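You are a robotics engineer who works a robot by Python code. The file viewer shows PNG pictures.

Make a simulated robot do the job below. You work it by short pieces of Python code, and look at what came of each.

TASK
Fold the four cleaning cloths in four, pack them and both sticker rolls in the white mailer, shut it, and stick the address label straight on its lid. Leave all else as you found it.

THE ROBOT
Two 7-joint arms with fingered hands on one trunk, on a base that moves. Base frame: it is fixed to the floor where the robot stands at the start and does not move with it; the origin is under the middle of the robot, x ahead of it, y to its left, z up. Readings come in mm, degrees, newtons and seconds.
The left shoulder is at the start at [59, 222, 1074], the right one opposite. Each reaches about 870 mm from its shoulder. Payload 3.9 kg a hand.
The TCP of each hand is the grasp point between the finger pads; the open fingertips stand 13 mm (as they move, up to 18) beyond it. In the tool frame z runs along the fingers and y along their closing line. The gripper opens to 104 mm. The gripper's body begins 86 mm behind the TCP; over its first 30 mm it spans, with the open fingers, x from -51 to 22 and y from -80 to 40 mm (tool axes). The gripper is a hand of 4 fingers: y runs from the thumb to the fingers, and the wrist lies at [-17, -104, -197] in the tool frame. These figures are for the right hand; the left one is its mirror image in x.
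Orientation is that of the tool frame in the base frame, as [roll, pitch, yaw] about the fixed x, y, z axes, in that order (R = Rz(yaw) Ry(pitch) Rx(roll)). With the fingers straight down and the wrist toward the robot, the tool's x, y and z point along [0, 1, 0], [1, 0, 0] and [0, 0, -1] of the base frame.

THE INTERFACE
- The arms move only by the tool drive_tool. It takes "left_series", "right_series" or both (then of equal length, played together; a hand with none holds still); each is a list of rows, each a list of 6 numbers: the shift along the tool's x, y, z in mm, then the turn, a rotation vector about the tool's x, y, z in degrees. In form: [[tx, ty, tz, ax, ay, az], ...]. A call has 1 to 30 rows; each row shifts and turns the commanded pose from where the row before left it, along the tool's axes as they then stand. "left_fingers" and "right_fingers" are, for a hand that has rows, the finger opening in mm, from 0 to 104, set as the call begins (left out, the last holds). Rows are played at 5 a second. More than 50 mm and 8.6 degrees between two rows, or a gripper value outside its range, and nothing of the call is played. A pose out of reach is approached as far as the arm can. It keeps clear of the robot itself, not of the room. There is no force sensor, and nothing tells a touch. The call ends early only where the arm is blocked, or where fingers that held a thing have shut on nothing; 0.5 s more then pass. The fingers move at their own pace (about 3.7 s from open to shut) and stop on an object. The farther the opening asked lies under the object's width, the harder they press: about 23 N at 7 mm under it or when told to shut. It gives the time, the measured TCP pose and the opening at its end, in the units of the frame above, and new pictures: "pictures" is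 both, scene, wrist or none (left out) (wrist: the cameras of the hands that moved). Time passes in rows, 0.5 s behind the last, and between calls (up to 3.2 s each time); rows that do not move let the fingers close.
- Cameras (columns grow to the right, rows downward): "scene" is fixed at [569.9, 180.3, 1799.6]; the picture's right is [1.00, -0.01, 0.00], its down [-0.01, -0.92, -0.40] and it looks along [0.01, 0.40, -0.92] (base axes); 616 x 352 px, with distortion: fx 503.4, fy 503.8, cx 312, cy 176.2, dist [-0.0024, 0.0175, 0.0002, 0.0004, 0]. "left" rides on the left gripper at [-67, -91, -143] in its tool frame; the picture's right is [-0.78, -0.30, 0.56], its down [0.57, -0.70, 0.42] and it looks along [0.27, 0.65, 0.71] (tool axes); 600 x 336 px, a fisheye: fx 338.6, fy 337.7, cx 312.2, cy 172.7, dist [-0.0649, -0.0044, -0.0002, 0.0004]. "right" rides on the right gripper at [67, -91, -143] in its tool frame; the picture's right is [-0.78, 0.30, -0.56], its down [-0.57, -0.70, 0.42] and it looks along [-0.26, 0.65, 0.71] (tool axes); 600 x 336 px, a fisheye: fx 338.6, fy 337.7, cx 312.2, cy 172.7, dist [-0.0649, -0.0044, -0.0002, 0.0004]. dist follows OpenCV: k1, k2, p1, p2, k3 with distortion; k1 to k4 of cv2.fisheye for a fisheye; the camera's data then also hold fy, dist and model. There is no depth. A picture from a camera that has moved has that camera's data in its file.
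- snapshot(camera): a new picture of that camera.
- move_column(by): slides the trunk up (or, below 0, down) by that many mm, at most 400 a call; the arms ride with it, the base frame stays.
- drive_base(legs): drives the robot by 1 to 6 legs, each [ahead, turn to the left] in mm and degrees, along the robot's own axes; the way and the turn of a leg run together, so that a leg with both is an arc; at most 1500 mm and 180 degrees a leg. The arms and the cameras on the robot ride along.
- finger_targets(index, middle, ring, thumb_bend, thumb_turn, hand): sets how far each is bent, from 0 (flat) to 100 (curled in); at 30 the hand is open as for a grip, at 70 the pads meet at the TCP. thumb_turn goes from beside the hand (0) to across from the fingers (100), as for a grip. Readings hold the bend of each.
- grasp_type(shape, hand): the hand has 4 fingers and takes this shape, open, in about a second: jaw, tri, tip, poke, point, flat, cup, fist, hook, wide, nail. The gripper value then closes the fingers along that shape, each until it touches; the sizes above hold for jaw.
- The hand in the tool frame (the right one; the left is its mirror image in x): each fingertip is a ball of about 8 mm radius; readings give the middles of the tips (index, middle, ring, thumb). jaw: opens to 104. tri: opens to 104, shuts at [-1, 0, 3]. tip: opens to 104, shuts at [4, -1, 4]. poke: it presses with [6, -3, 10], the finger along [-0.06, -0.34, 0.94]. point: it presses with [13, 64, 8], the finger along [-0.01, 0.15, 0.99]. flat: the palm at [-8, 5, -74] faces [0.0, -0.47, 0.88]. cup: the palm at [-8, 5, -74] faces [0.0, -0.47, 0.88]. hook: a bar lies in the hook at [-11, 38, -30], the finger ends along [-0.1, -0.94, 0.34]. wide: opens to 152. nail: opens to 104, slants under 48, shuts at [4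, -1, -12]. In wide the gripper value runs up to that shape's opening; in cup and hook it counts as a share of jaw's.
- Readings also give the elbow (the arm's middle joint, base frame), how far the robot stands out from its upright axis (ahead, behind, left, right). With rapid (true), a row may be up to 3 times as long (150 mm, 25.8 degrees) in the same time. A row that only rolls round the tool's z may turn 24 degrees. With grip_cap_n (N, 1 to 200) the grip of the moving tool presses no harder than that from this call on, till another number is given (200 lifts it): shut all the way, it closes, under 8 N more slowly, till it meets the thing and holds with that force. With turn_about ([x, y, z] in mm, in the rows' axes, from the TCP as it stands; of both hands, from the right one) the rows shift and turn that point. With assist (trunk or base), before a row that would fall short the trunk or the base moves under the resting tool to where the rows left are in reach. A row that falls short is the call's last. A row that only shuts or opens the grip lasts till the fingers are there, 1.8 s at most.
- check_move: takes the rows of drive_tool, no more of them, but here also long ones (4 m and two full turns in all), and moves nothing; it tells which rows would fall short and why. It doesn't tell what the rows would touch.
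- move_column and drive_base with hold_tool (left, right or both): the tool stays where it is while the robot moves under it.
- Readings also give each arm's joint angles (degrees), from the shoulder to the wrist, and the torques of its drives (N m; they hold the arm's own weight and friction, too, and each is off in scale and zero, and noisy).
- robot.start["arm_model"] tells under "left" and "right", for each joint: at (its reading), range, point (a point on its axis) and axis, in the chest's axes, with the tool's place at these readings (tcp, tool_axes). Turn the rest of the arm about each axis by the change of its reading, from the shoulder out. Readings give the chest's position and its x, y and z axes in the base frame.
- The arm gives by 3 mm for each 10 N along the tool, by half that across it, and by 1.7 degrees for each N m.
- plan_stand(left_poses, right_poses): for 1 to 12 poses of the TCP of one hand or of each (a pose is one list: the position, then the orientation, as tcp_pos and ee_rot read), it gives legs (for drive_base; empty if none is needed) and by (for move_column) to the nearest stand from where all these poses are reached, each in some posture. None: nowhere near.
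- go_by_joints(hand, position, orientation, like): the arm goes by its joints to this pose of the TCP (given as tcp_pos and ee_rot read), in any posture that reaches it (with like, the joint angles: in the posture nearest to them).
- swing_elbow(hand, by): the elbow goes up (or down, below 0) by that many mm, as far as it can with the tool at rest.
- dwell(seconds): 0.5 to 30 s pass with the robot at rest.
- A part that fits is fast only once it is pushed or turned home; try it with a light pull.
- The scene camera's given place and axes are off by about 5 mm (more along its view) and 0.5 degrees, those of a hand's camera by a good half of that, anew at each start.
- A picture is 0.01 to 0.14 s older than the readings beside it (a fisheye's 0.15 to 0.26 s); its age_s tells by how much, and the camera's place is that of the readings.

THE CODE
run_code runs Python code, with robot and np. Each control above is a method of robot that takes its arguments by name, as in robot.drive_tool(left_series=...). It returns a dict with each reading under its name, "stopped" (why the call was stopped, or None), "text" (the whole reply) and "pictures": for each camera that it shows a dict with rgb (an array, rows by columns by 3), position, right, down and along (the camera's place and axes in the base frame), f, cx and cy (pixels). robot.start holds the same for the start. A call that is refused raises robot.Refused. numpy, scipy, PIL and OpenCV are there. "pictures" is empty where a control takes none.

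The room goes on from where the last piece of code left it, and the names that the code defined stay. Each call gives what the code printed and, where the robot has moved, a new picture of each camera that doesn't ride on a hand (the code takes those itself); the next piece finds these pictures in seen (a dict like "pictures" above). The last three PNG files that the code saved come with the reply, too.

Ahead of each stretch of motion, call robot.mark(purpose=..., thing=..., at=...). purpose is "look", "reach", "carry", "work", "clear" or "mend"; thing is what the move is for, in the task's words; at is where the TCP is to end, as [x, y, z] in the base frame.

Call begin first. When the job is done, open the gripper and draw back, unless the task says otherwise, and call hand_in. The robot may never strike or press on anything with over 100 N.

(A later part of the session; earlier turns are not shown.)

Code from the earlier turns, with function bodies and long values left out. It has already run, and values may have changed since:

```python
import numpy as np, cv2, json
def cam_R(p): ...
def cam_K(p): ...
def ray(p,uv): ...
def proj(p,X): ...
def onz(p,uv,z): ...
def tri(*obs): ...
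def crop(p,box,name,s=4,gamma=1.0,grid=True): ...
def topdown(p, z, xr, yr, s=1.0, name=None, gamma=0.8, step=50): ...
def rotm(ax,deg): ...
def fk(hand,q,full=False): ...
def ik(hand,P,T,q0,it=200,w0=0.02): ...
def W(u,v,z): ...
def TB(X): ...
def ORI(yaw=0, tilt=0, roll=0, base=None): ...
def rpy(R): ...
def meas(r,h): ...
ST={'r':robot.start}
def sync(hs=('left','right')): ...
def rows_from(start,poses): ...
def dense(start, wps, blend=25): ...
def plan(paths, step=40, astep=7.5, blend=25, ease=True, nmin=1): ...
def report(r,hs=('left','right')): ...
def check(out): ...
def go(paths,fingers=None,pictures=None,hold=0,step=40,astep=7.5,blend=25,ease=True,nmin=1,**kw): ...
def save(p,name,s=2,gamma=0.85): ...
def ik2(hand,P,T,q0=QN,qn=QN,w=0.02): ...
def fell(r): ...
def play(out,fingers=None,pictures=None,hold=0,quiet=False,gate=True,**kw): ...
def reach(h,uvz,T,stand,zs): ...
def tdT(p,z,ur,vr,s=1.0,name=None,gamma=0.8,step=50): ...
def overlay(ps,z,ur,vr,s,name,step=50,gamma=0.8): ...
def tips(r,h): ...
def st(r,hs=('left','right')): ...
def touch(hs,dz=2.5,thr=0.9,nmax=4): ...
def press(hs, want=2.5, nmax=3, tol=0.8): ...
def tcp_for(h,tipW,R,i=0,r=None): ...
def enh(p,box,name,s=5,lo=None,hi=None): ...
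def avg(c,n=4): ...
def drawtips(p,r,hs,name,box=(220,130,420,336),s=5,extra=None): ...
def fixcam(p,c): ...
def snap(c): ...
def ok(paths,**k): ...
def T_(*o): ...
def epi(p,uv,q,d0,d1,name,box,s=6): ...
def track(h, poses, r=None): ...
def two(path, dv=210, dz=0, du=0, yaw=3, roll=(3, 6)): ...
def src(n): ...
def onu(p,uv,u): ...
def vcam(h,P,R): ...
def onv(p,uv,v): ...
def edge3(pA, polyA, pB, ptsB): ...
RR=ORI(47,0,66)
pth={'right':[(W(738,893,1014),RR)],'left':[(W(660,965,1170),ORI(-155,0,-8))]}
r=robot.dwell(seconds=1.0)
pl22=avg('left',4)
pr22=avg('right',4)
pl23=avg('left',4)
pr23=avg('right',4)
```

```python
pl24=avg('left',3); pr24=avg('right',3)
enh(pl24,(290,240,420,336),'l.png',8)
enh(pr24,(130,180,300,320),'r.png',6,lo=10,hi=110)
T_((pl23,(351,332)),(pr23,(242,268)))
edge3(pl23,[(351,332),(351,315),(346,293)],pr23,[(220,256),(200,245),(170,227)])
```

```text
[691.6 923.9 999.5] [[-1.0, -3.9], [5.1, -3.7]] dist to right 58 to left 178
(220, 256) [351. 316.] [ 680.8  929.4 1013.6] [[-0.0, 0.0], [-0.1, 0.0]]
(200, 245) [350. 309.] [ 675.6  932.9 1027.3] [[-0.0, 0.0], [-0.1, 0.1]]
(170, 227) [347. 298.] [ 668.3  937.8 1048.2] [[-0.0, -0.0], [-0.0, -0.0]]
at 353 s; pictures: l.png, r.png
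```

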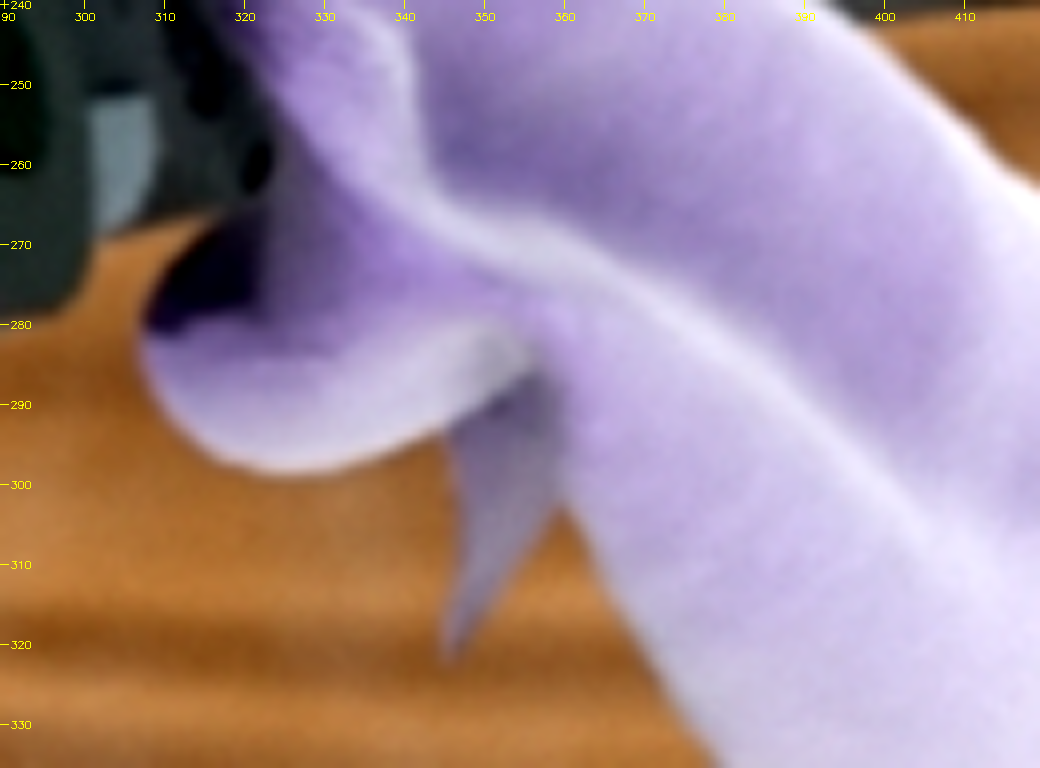

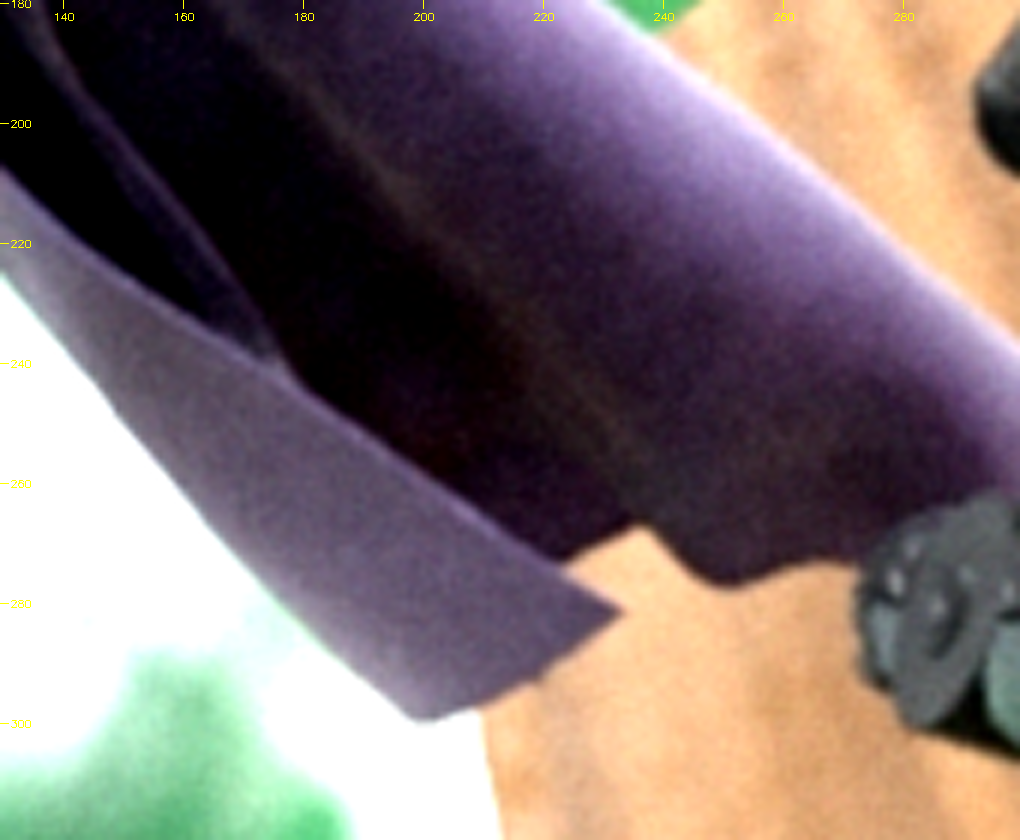

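```python
def onray(p,uv,X):
    d=ray(p,uv)[0]; o=p['position']; return o+d*np.dot(X-o,d)
Xs=[]
for a,b,c,d_ in [(pl22,(349,323),pr22,(232,281)),(pl23,(351,332),pr23,(242,268)),(pl24,(345,323),pr24,(233,281))]:
    X,e=tri((a,b),(c,d_)); Xs.append(onray(c,d_,X)); print(TB(Xs[-1]).round(1))
B=(Xs[1]*2+Xs[0]+Xs[2])/4
dg=W(np.cos(np.radians(146))*np.cos(np.radians(15)),np.sin(np.radians(146))*np.cos(np.radians(15)),np.sin(np.radians(15)))
tgt=B+19*dg
P=tgt-RR@np.array([2,0,3.])
print(TB(B),TB(P))
r=go({'right':[(P-RR[:,2]*30,RR),(P,RR)]},step=[22,14],blend=10)
pr25=avg('right',2); pl25=avg('left',2)
drawtips(pr25,r,['right'],'r.png',box=(170,130,370,336),s=5)
enh(pl25,(250,200,470,336),'l.png',5)
```

```text
[677.  919.  999.1]
[ 687.5  922.9 1000.2]
[ 678.8  916.  1001.1]
[ 682.7  920.2 1000.1] [ 670.1  928.  1004.4]
right uvz [ 669.7  928.3 1004.2] err [-0.4  0.3 -0.2] aerr [-0.   0.  -0.1] gap 30.4 q [  9.  23. -19.  90.  95. -79. -10.]
t 354.2
at 354 s; pictures: scene, r.png, l.png
```

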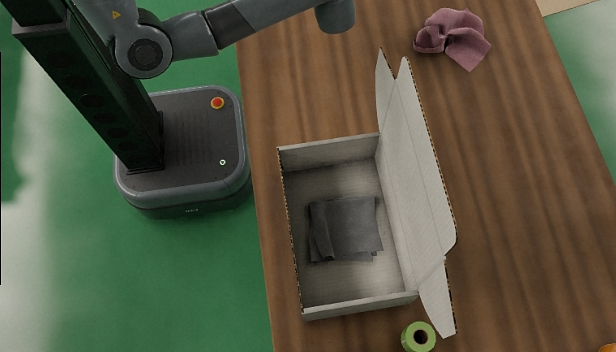

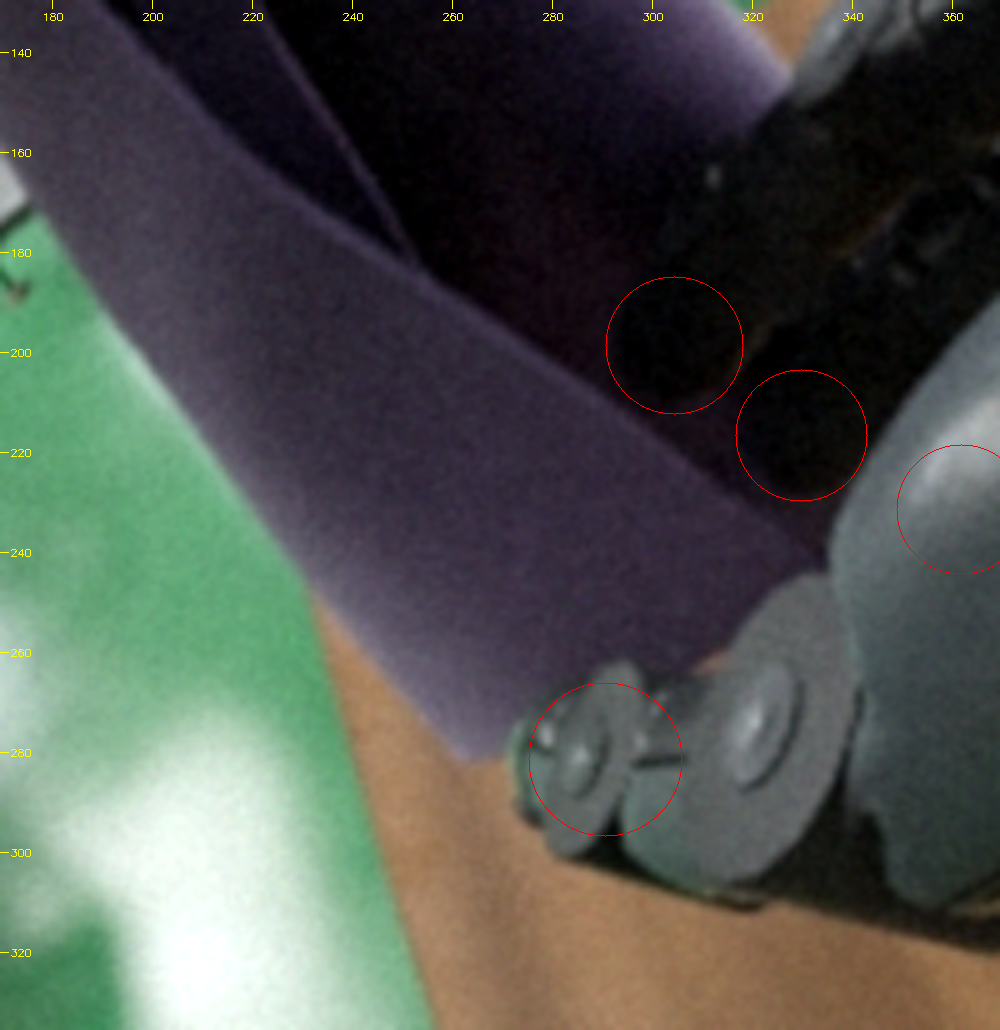

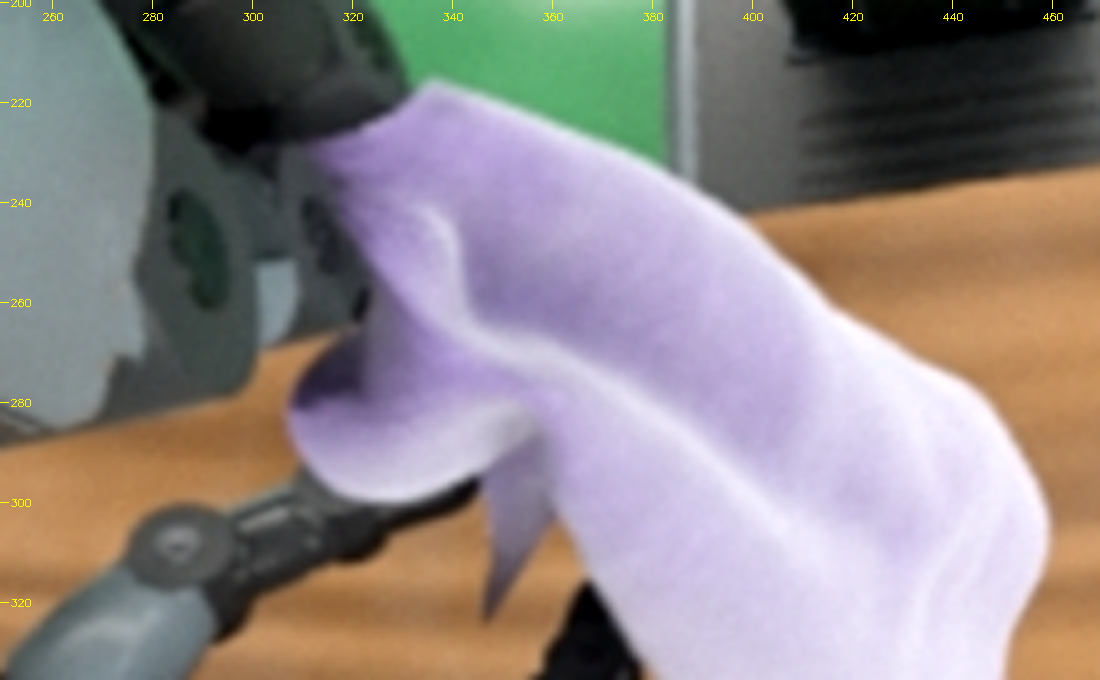

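```python
r=play({'right':[]},fingers={'right':0},hold=6)
robot.mark(purpose='work',thing='lilac cleaning cloth',at=W(760,750,1110).tolist())
pth={'left':[(W(700,965,1150),ORI(-80,0,-5)),(W(757,940,1107),ORI(-3,0,0))],'right':[(W(700,830,1040),ORI(25,0,40)),(W(760,750,1110),ORI(3,0,5))]}
print(ok(pth,astep=8.3,blend=40))
r=go(pth,step=30,astep=8.3,blend=40)
pl26=avg('left',3); pr26=avg('right',3)
crop(pl26,(0,0,600,336),'l.png',2)
crop(pr26,(0,0,600,336),'r.png',2)
```

```text
right uvz [ 670.4  928.3 1004.6] err [0.3 0.3 0.2] aerr [-0.   0.  -0.1] gap 0.0 q [  9.  23. -19.  90.  95. -79. -10.]
t 357.3
ok
left uvz [ 755.4  940.3 1107.2] err [-1.6  0.3  0.2] aerr [ 0.   0.1 -0. ] gap 0.0 q [ 73.  43. -92. 121.  33. -78. 103.]
right uvz [ 760.1  749.7 1110.3] err [ 0.1 -0.3  0.3] aerr [ 0.  -0.1 -0. ] gap 0.0 q [  3.  42. -19. 130.  24. -78.  38.]
t 361.9
at 362 s; pictures: scene, l.png, r.png
```

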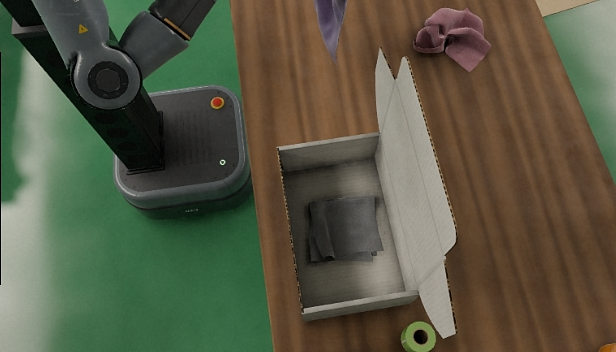

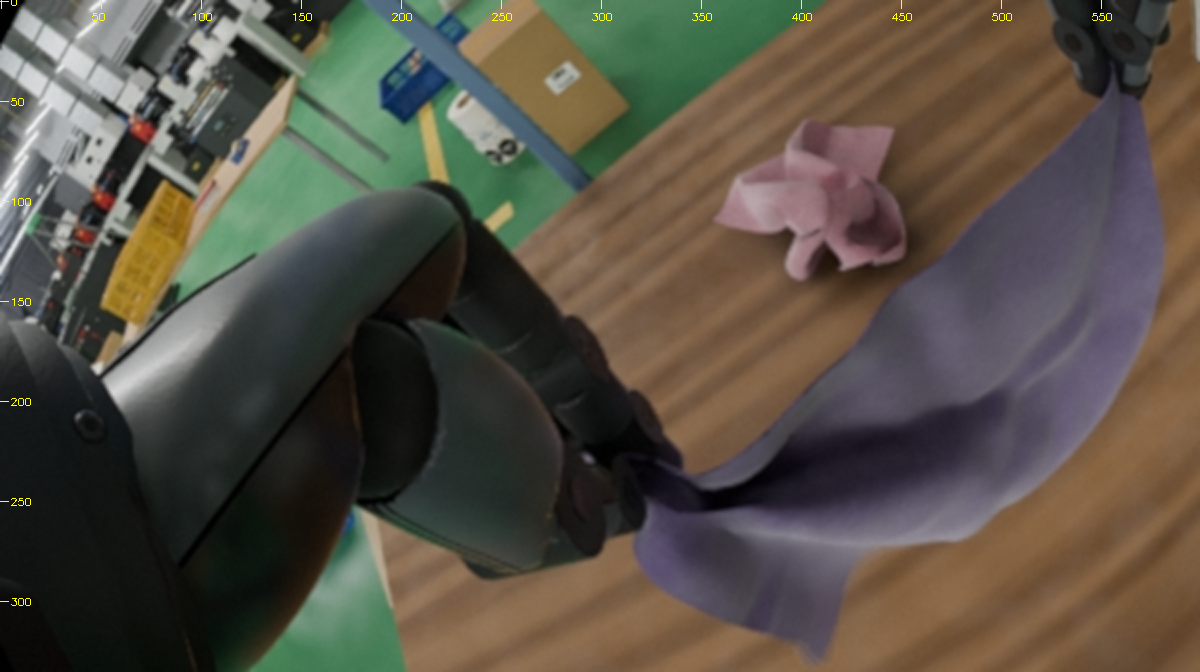

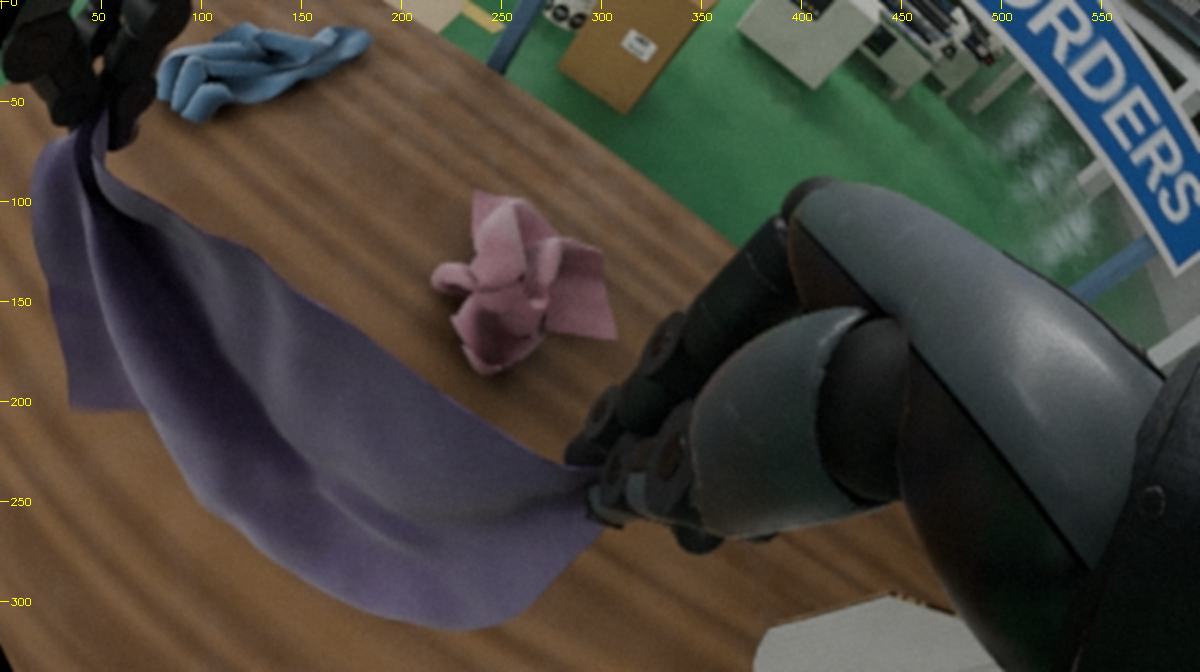

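```python
pth=two([(800,842,1100,8)],dv=222,dz=-3,du=-4,yaw=2,roll=(0,3))
r=go(pth,step=14)
pl27=avg('left',3); pr27=avg('right',3); ps27=avg('scene',3)
crop(pl27,(0,0,600,336),'l.png',2)
crop(pr27,(0,0,600,336),'r.png',2)
st(r)
```

```text
left uvz [ 794.8  951.1 1096.8] err [-1.2 -1.9 -0.2] aerr [ 0.   0.1 -0.1] gap 0.0 q [ 71.  43. -94. 116.  22. -76. 105.]
right uvz [ 799.9  733.2 1100.4] err [-0.1  2.2  0.4] aerr [0.5 0.1 0.2] gap 0.0 q [  3.  40. -20. 124.  18. -67.  37.]
t 364.7
left err [-1.2 -1.9 -0.2] tipz [1094.3 1091.3 1095.8 1094.1] gap 0.0 tq [13.55, 5.01, 7.55, 1.96, -1.12, -0.96, -0.08] bend [71.0, 70.0, 72.0, 70.0, 100.0]
right err [-0.1  2.2  0.4] tipz [1096.7 1095.7 1098.8 1096.7] gap 0.0 tq [6.93, 6.52, 7.79, 4.87, -2.11, 0.08, -0.19] bend [70.0, 70.0, 72.0, 70.0, 100.0]
at 365 s; pictures: scene, l.png, r.png
```

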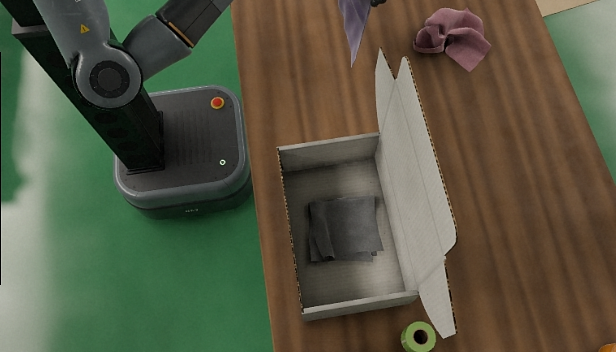

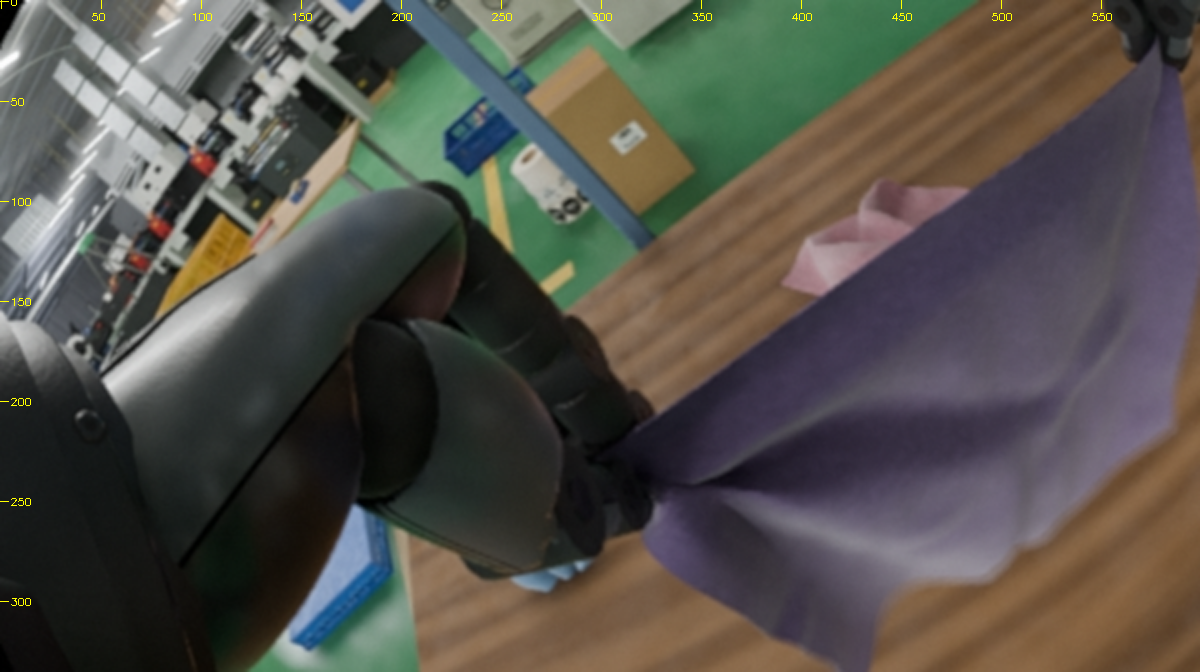

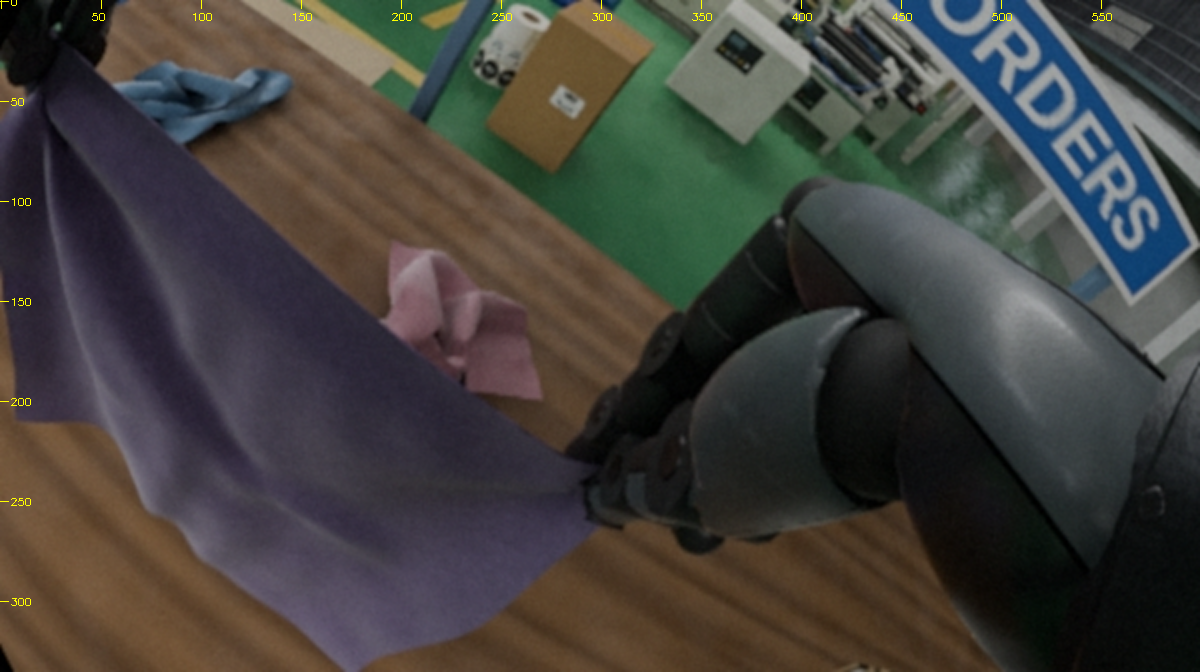

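```python
pth=two([(812,842,1085,10)],dv=214,dz=-3,du=-4,yaw=2,roll=(-16,10))
print(ok(pth))
r=go(pth,step=10,astep=5)
pl28=avg('left',3); pr28=avg('right',3); ps28=avg('scene',3)
crop(pl28,(0,0,600,336),'l.png',2)
crop(pr28,(0,0,600,336),'r.png',2)
enh(ps28,(300,0,420,90),'g.png',7)
st(r)
```

```text
ok
left uvz [ 807.3  948.5 1082.2] err [-0.7 -0.5  0.2] aerr [ 0.   0.1 -0. ] gap 0.0 q [ 76.  31. -98. 106.  27. -88. 100.]
right uvz [ 812.6  734.4 1085.1] err [ 0.6 -0.6  0.1] aerr [-0.3 -0.1  0.1] gap 0.0 q [  1.  39. -18. 120.  22. -59.  35.]
t 369.0
left err [-0.7 -0.5  0.2] tipz [1078.1 1080.1 1089.2 1080.6] gap 0.0 tq [14.36, 3.67, 8.03, 2.18, -1.28, -0.51, 0.08] bend [71.0, 70.0, 72.0, 70.0, 100.0]
right err [ 0.6 -0.6  0.1] tipz [1082.3 1079.6 1080.5 1081. ] gap 0.0 tq [7.56, 4.9, 6.38, 6.85, -1.17, 0.82, -0.04] bend [70.0, 70.0, 72.0, 70.0, 100.0]
at 370 s; pictures: scene, l.png, r.png, g.png
```

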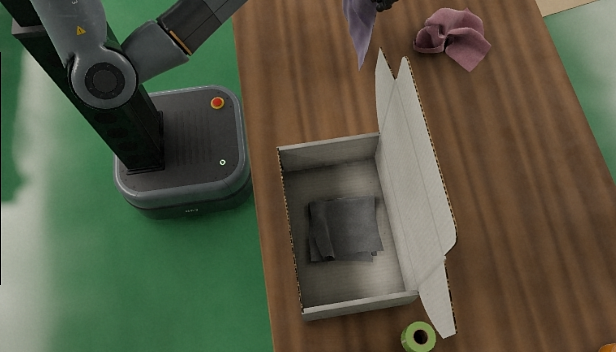

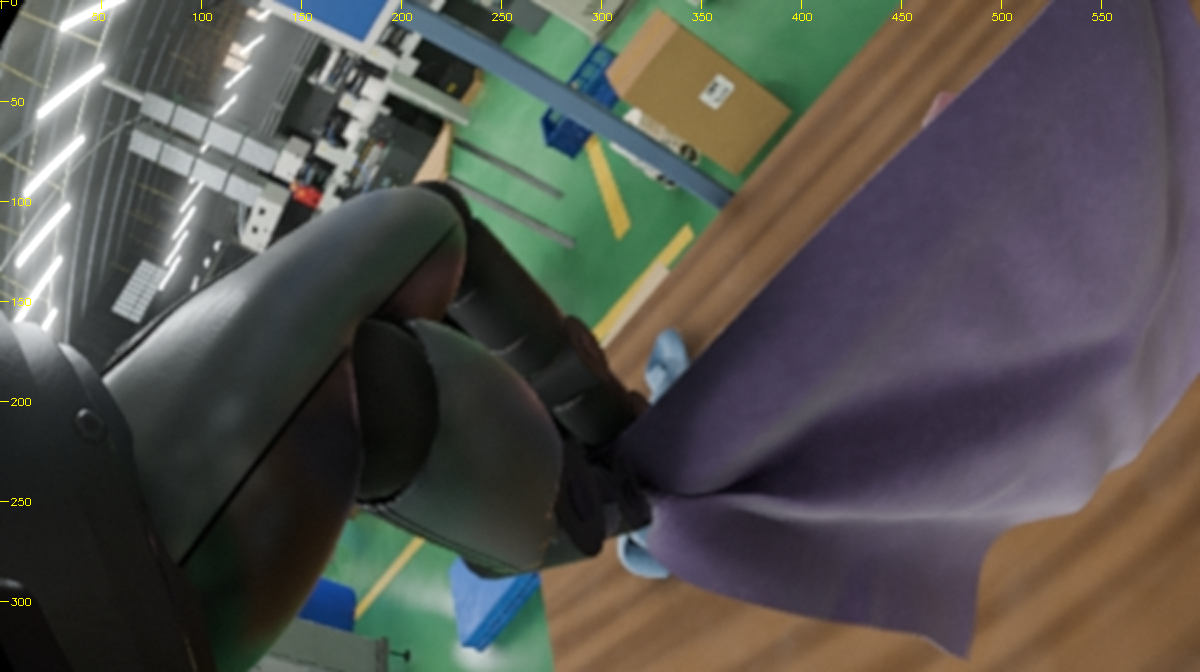

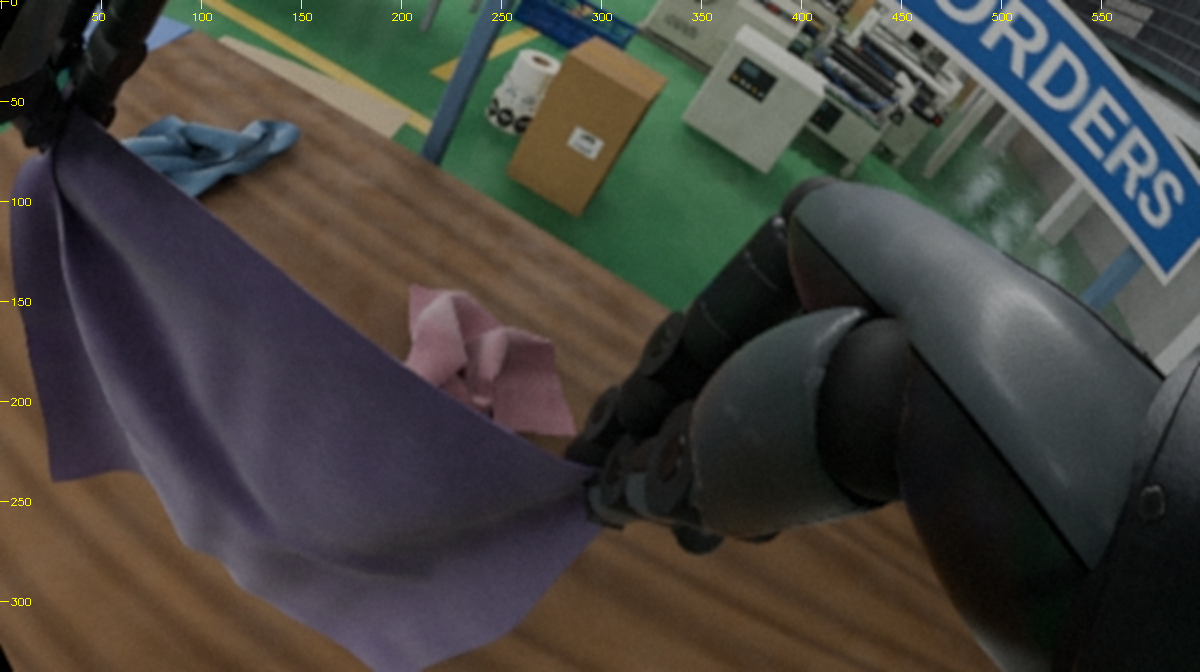

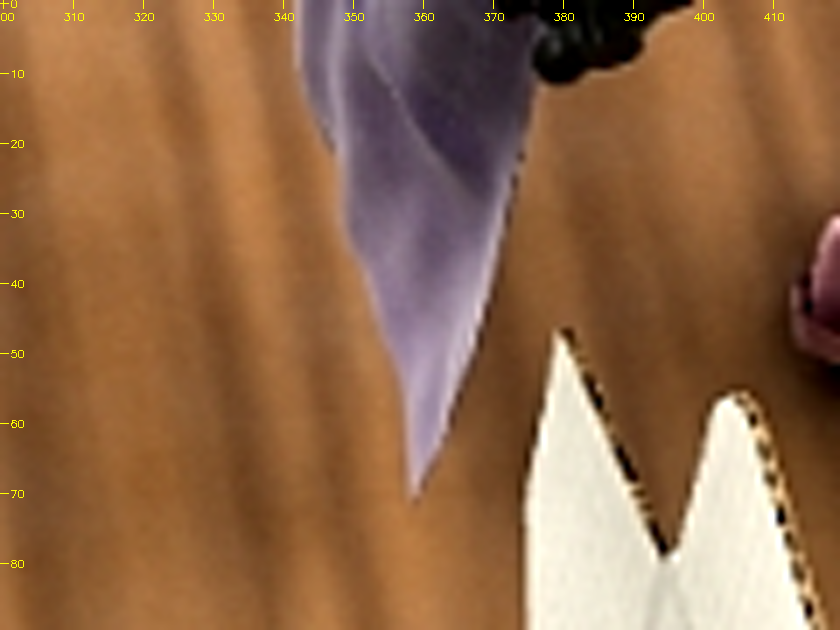

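```python
T_((pl28,(483,329)),(pr28,(26,240)))
T_((pl27,(586,213)),(pr27,(178,336)))
T_((pl27,(586,213)),(ps27,(352,67)))
T_((pr28,(197,343)),(ps28,(359,70.5)))
T_((pl28,(539,256)),(pr28,(118,292)))
T_((pl28,(495,273)),(pr28,(66,236)))
```

```text
[757.3 957.1 898.9] [[0.8, 0.8], [0.3, -1.0]] dist to right 296 to left 190
[776.9 739.6 846.3] [[1.4, 1.6], [0.7, -2.1]] dist to right 242 to left 317
[781.7 745.8 862.6] [[-2.9, -3.9], [-2.6, 0.8]] dist to right 225 to left 300
[800.2 745.9 845.6] [[1.6, -3.7], [-2.1, 0.7]] dist to right 240 to left 312
[879.4 914.5 560. ] [[2.9, 1.8], [0.3, -3.5]] dist to right 559 to left 528
[798.  924.2 893.4] [[1.4, 1.1], [0.4, -1.6]] dist to right 270 to left 191
at 370 s; pictures: none, as the robot has not moved
```

```python
pl29=avg('left',6); pr29=avg('right',6)
enh(pr29,(0,10,130,260),'r.png',4,lo=5,hi=130)
enh(pl29,(270,190,510,336),'l.png',5,lo=5,hi=170)
enh(pr26,(0,10,130,230),'g.png',4,lo=5,hi=130)
```

```text
at 370 s; pictures: r.png, l.png, g.png
```

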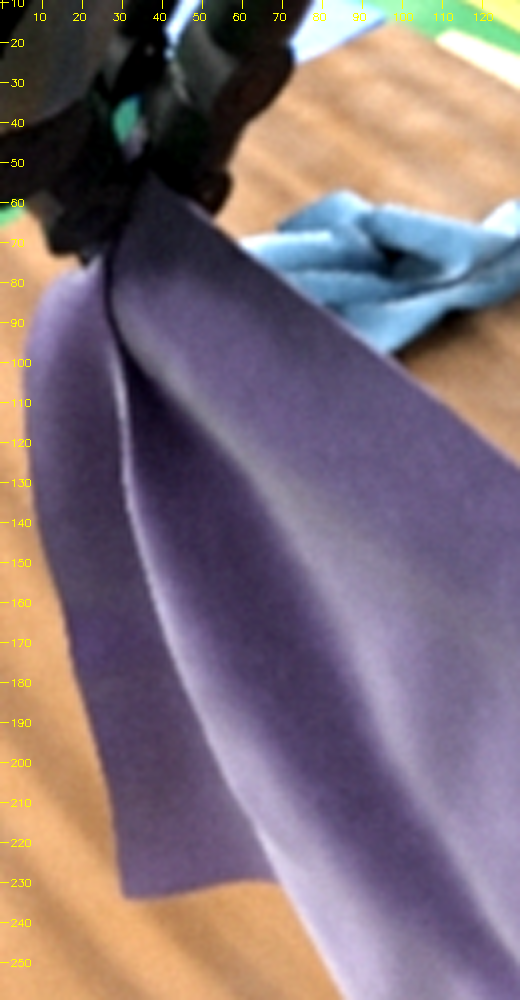

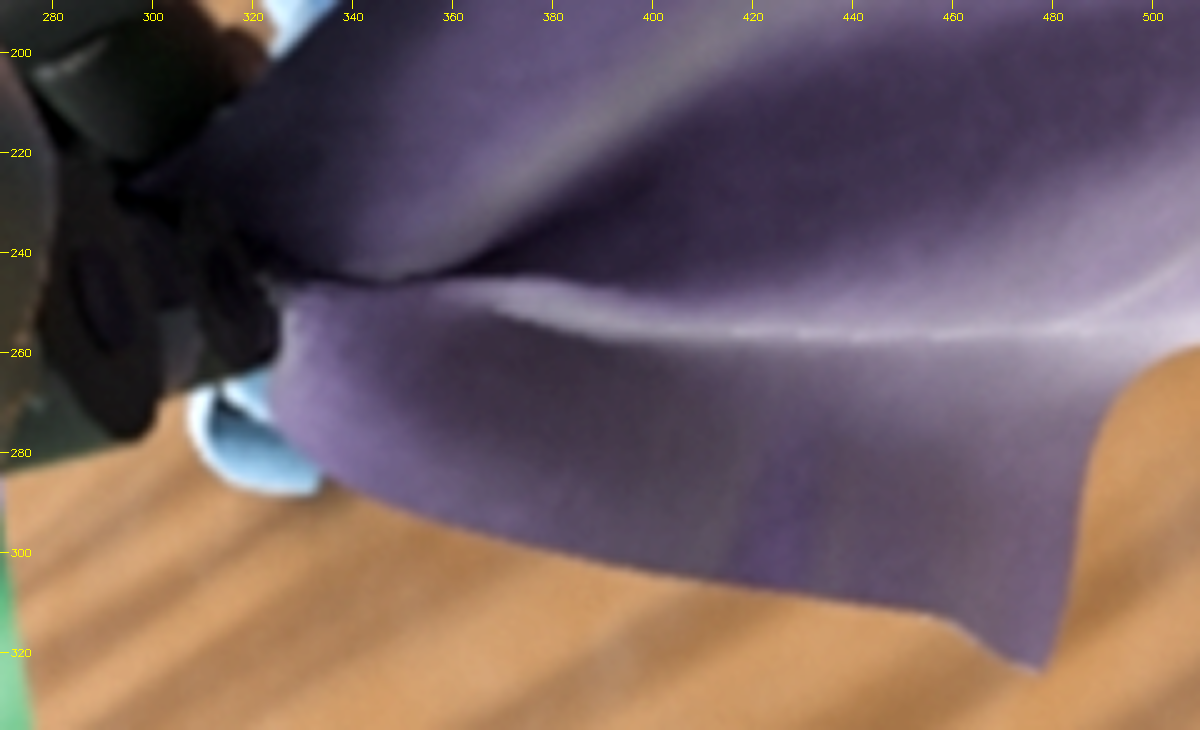

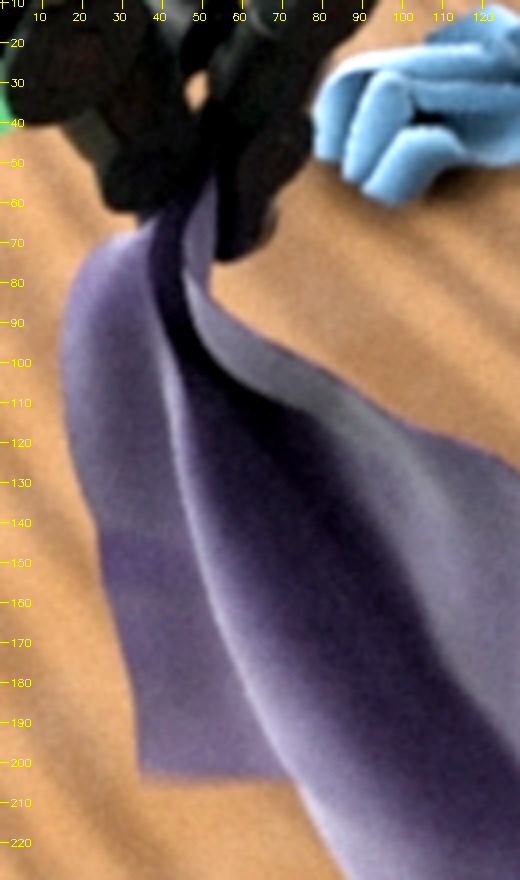

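```python
T_((pl29,(479,323)),(pr29,(30,234)))
robot.mark(purpose='work',thing='lilac cleaning cloth',at=W(625,735,908).tolist())
pth=two([(808,842,1052,10),(768,842,1012,10),(660,842,925,8),(625,842,908,3)],dv=215,dz=-3,du=-4,yaw=2,roll=(-10,8))
print(ok(pth,step=22,blend=30))
r=go(pth,step=22,blend=30)
pl30=avg('left',3); pr30=avg('right',3); ps30=avg('scene',3)
overlay([pl30,pr30,ps30],823,(580,840),(680,1020),1.5,'o.png',step=20)
crop(pl30,(0,0,600,336),'l.png',2)
crop(pr30,(0,0,600,336),'r.png',2)
```

```text
[765.6 958.  898.3] [[0.3, 0.4], [0.2, -0.4]] dist to right 295 to left 189
ok
left uvz [619.1 949.4 905. ] err [-1.9 -0.1  0. ] aerr [ 0.1 -0.1 -0.2] gap 0.0 q [  55.   23. -115.  106.    8.  -89.  120.]
right uvz [624.9 734.5 908.2] err [-0.1 -0.   0.2] aerr [ 0.2 -0.1  0.2] gap 0.0 q [-32.  33. -24. 119.   1. -37.  34.]
t 373.4
at 373 s; pictures: scene, o.png, l.png, r.png
```

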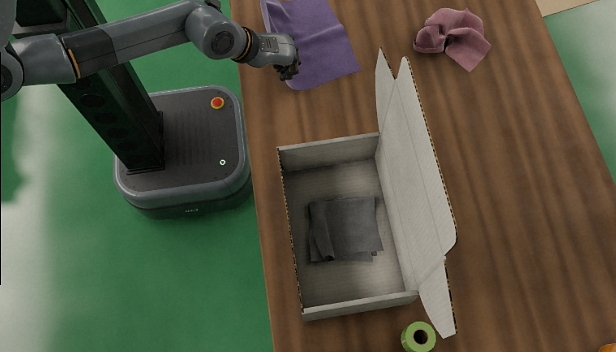

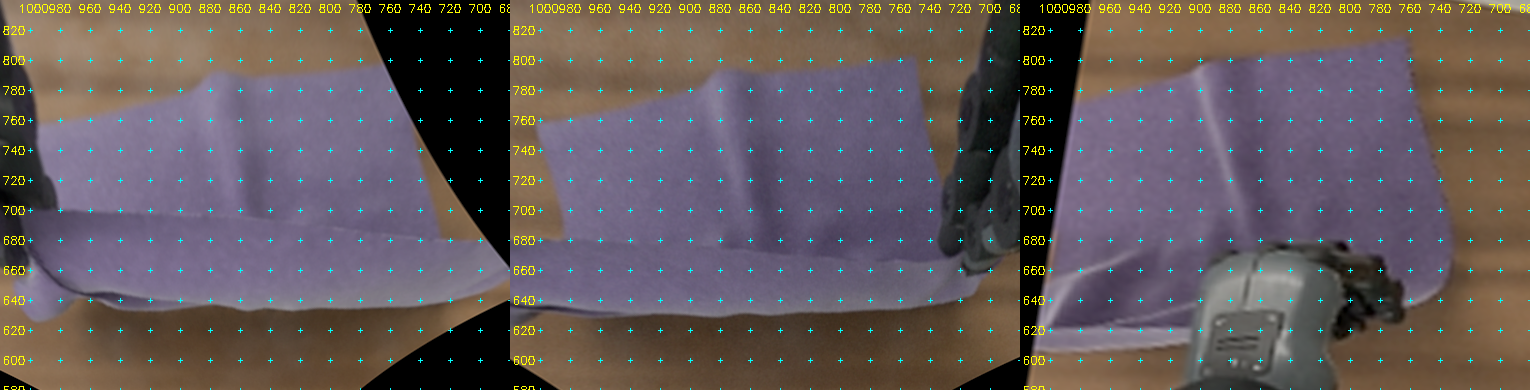

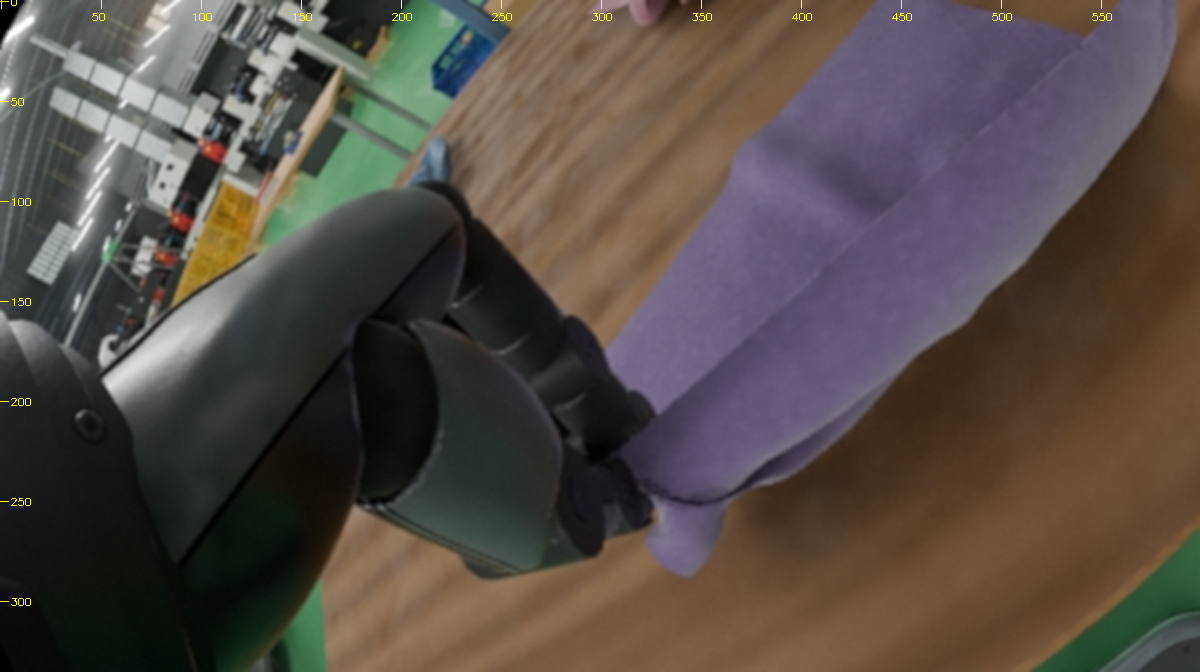

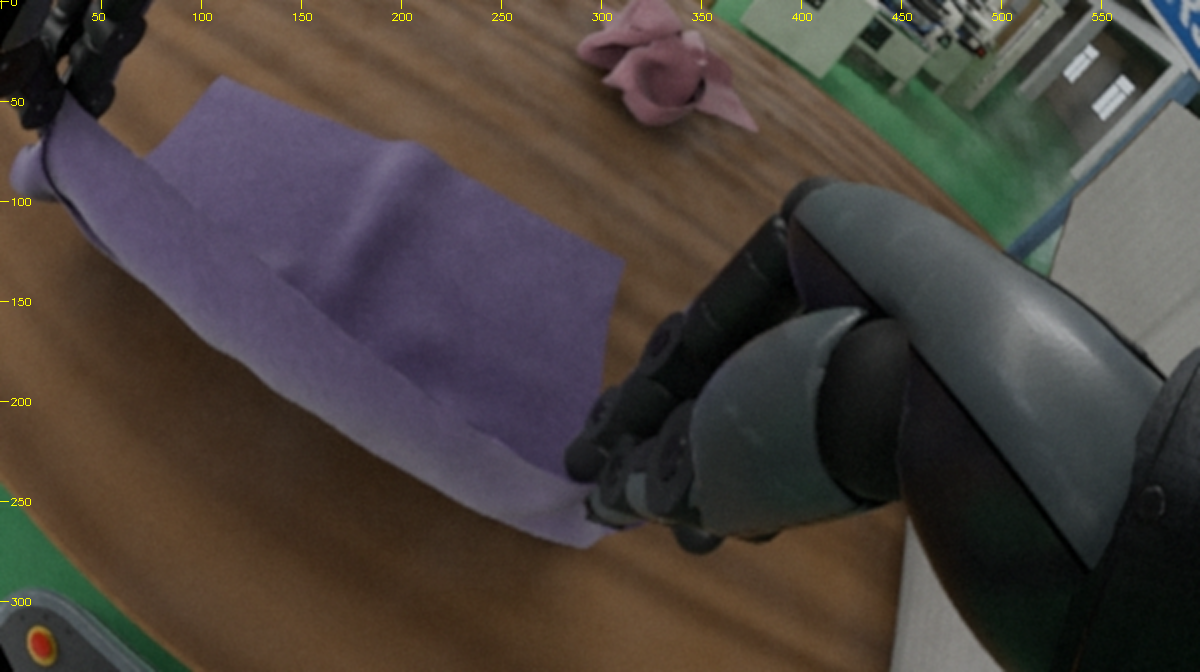

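```python
pl31=avg('left',6); pr31=avg('right',6); ps31=avg('scene',6)
enh(pr31,(0,20,110,150),'r.png',8,lo=5,hi=150)
enh(pl31,(280,190,440,300),'l.png',7,lo=5,hi=170)
enh(ps31,(250,0,370,100),'g.png',8)
T_((pl31,(343,287)),(pr31,(12,97)))
print(tips(ST['r'],'left'))
```

```text
[596.6 960.  881.5] [[-0.5, -0.4], [-0.2, 0.5]] dist to right 229 to left 34
[[620.4 943.3 901.3]
 [624.6 961.3 901.4]
 [619.8 978.3 909.1]
 [614.7 954.4 903.5]]
at 373 s; pictures: r.png, l.png, g.png
```

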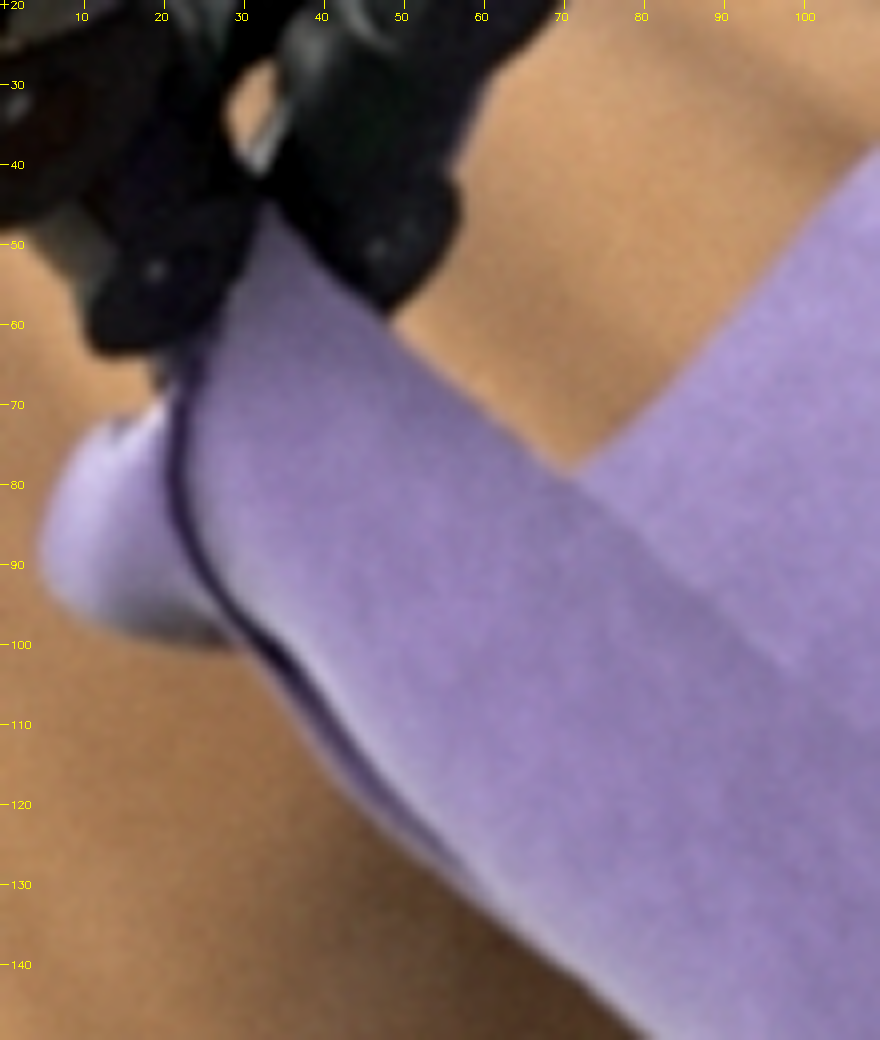

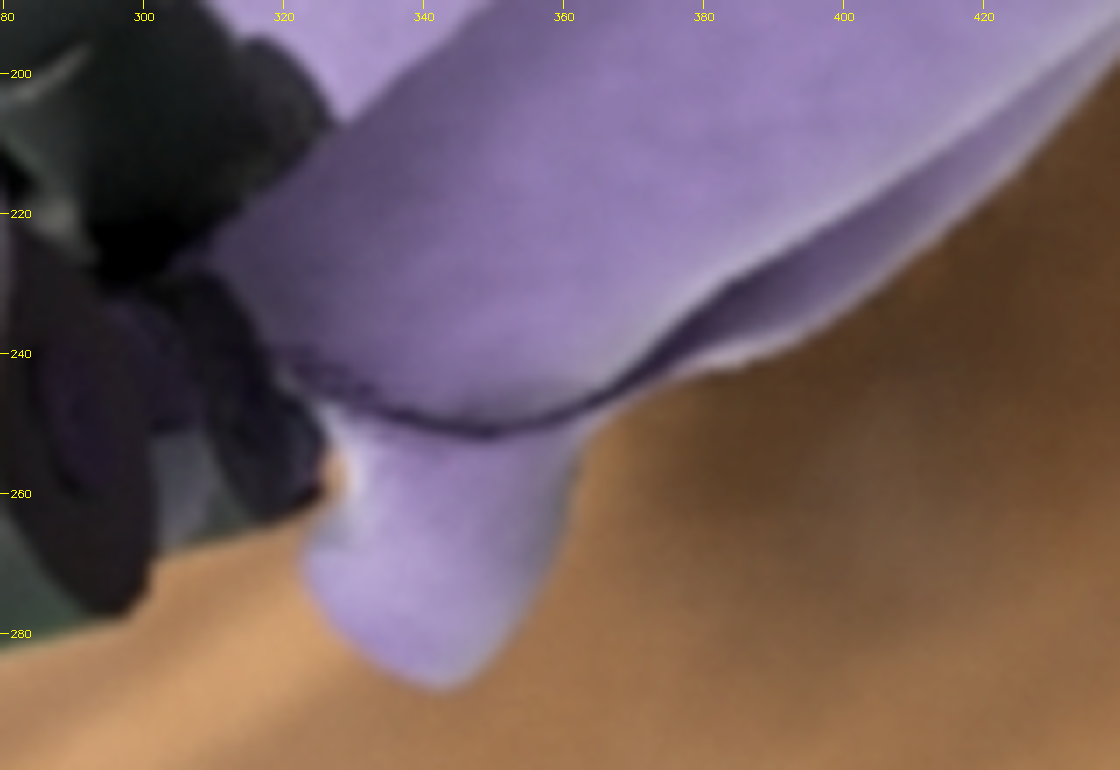

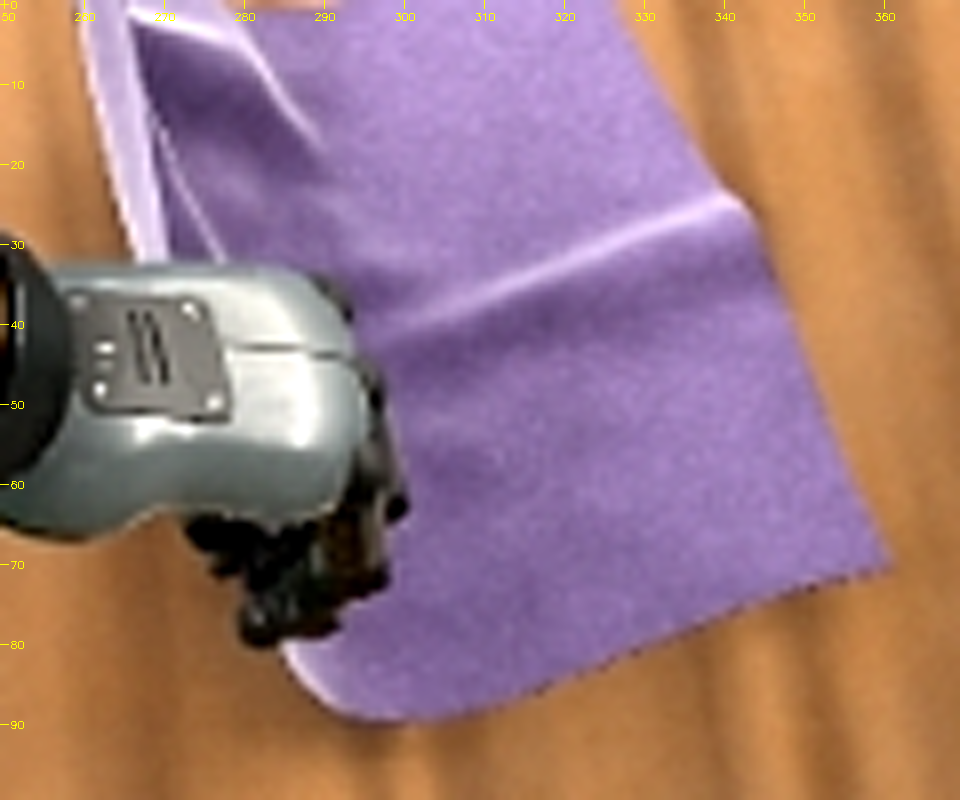

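```python
robot.mark(purpose='mend',thing='lilac cleaning cloth',at=W(700,800,1160).tolist())
for o in [(10,0,-25),(10,0,-15),(20,0,-10)]:
    pth={'right':[(W(640,745,960),ORI(2,3,5)),(W(690,790,1100),ORI(o[0]*.7,0,o[2]*.7)),(W(700,800,1160),ORI(*o))],
     'left':[(W(615,990,945),ORI(-5,3,-5)),(W(660,1030,975),ORI(-12,0,-50)),(W(685,1000,950),ORI(-15,0,-72))]}
    print(o,ok(pth,step=36,astep=8.3,blend=30),track('right',plan(pth)['right'])[-1].round(),track('left',plan(pth)['left'])[-1].round())
```

```text
(10, 0, -25) ok [  10.   27.  -40.  137.  -13. -106.   23.    0.    0.] [ -1.  30. -37.  75. -46.  41. 136.   0.   0.]
(10, 0, -15) ok [   7.   29.  -34.  140.   -2. -102.   27.    0.    0.] [ -1.  30. -37.  75. -46.  41. 136.   0.   0.]
(20, 0, -10) ok [  5.  37. -28. 144.  14. -94.  24.   0.   0.] [ -1.  30. -37.  75. -46.  41. 136.   0.   0.]
at 373 s; pictures: scene
```

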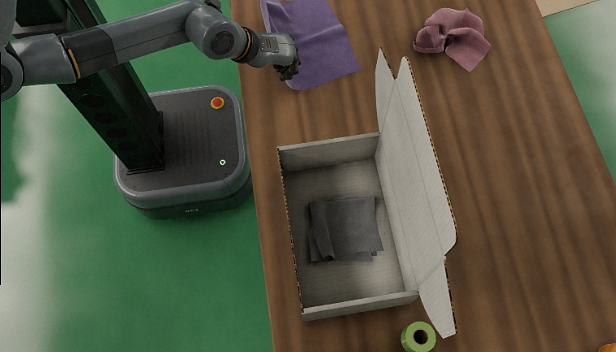

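```python
r=play({'left':[]},fingers={'left':32},hold=3,quiet=True)
r=go({'left':[(W(615,990,945),ORI(-5,3,-5))]},step=25)
pl32=avg('left',3); pr32=avg('right',3); ps32=avg('scene',3)
overlay([pl32,pr32,ps32],823,(520,840),(680,1020),1.5,'o.png',step=20)
crop(pl32,(0,0,600,336),'l.png',2)
crop(pr32,(0,0,600,336),'r.png',2)
```

```text
left uvz [613.9 990.6 945.6] err [-1.1  0.6  0.6] aerr [-0.  -0.1 -0.3] gap 31.6 q [  58.   44. -119.  122.   -8.  -74.  128.]
t 376.2
at 376 s; pictures: scene, o.png, l.png, r.png
```

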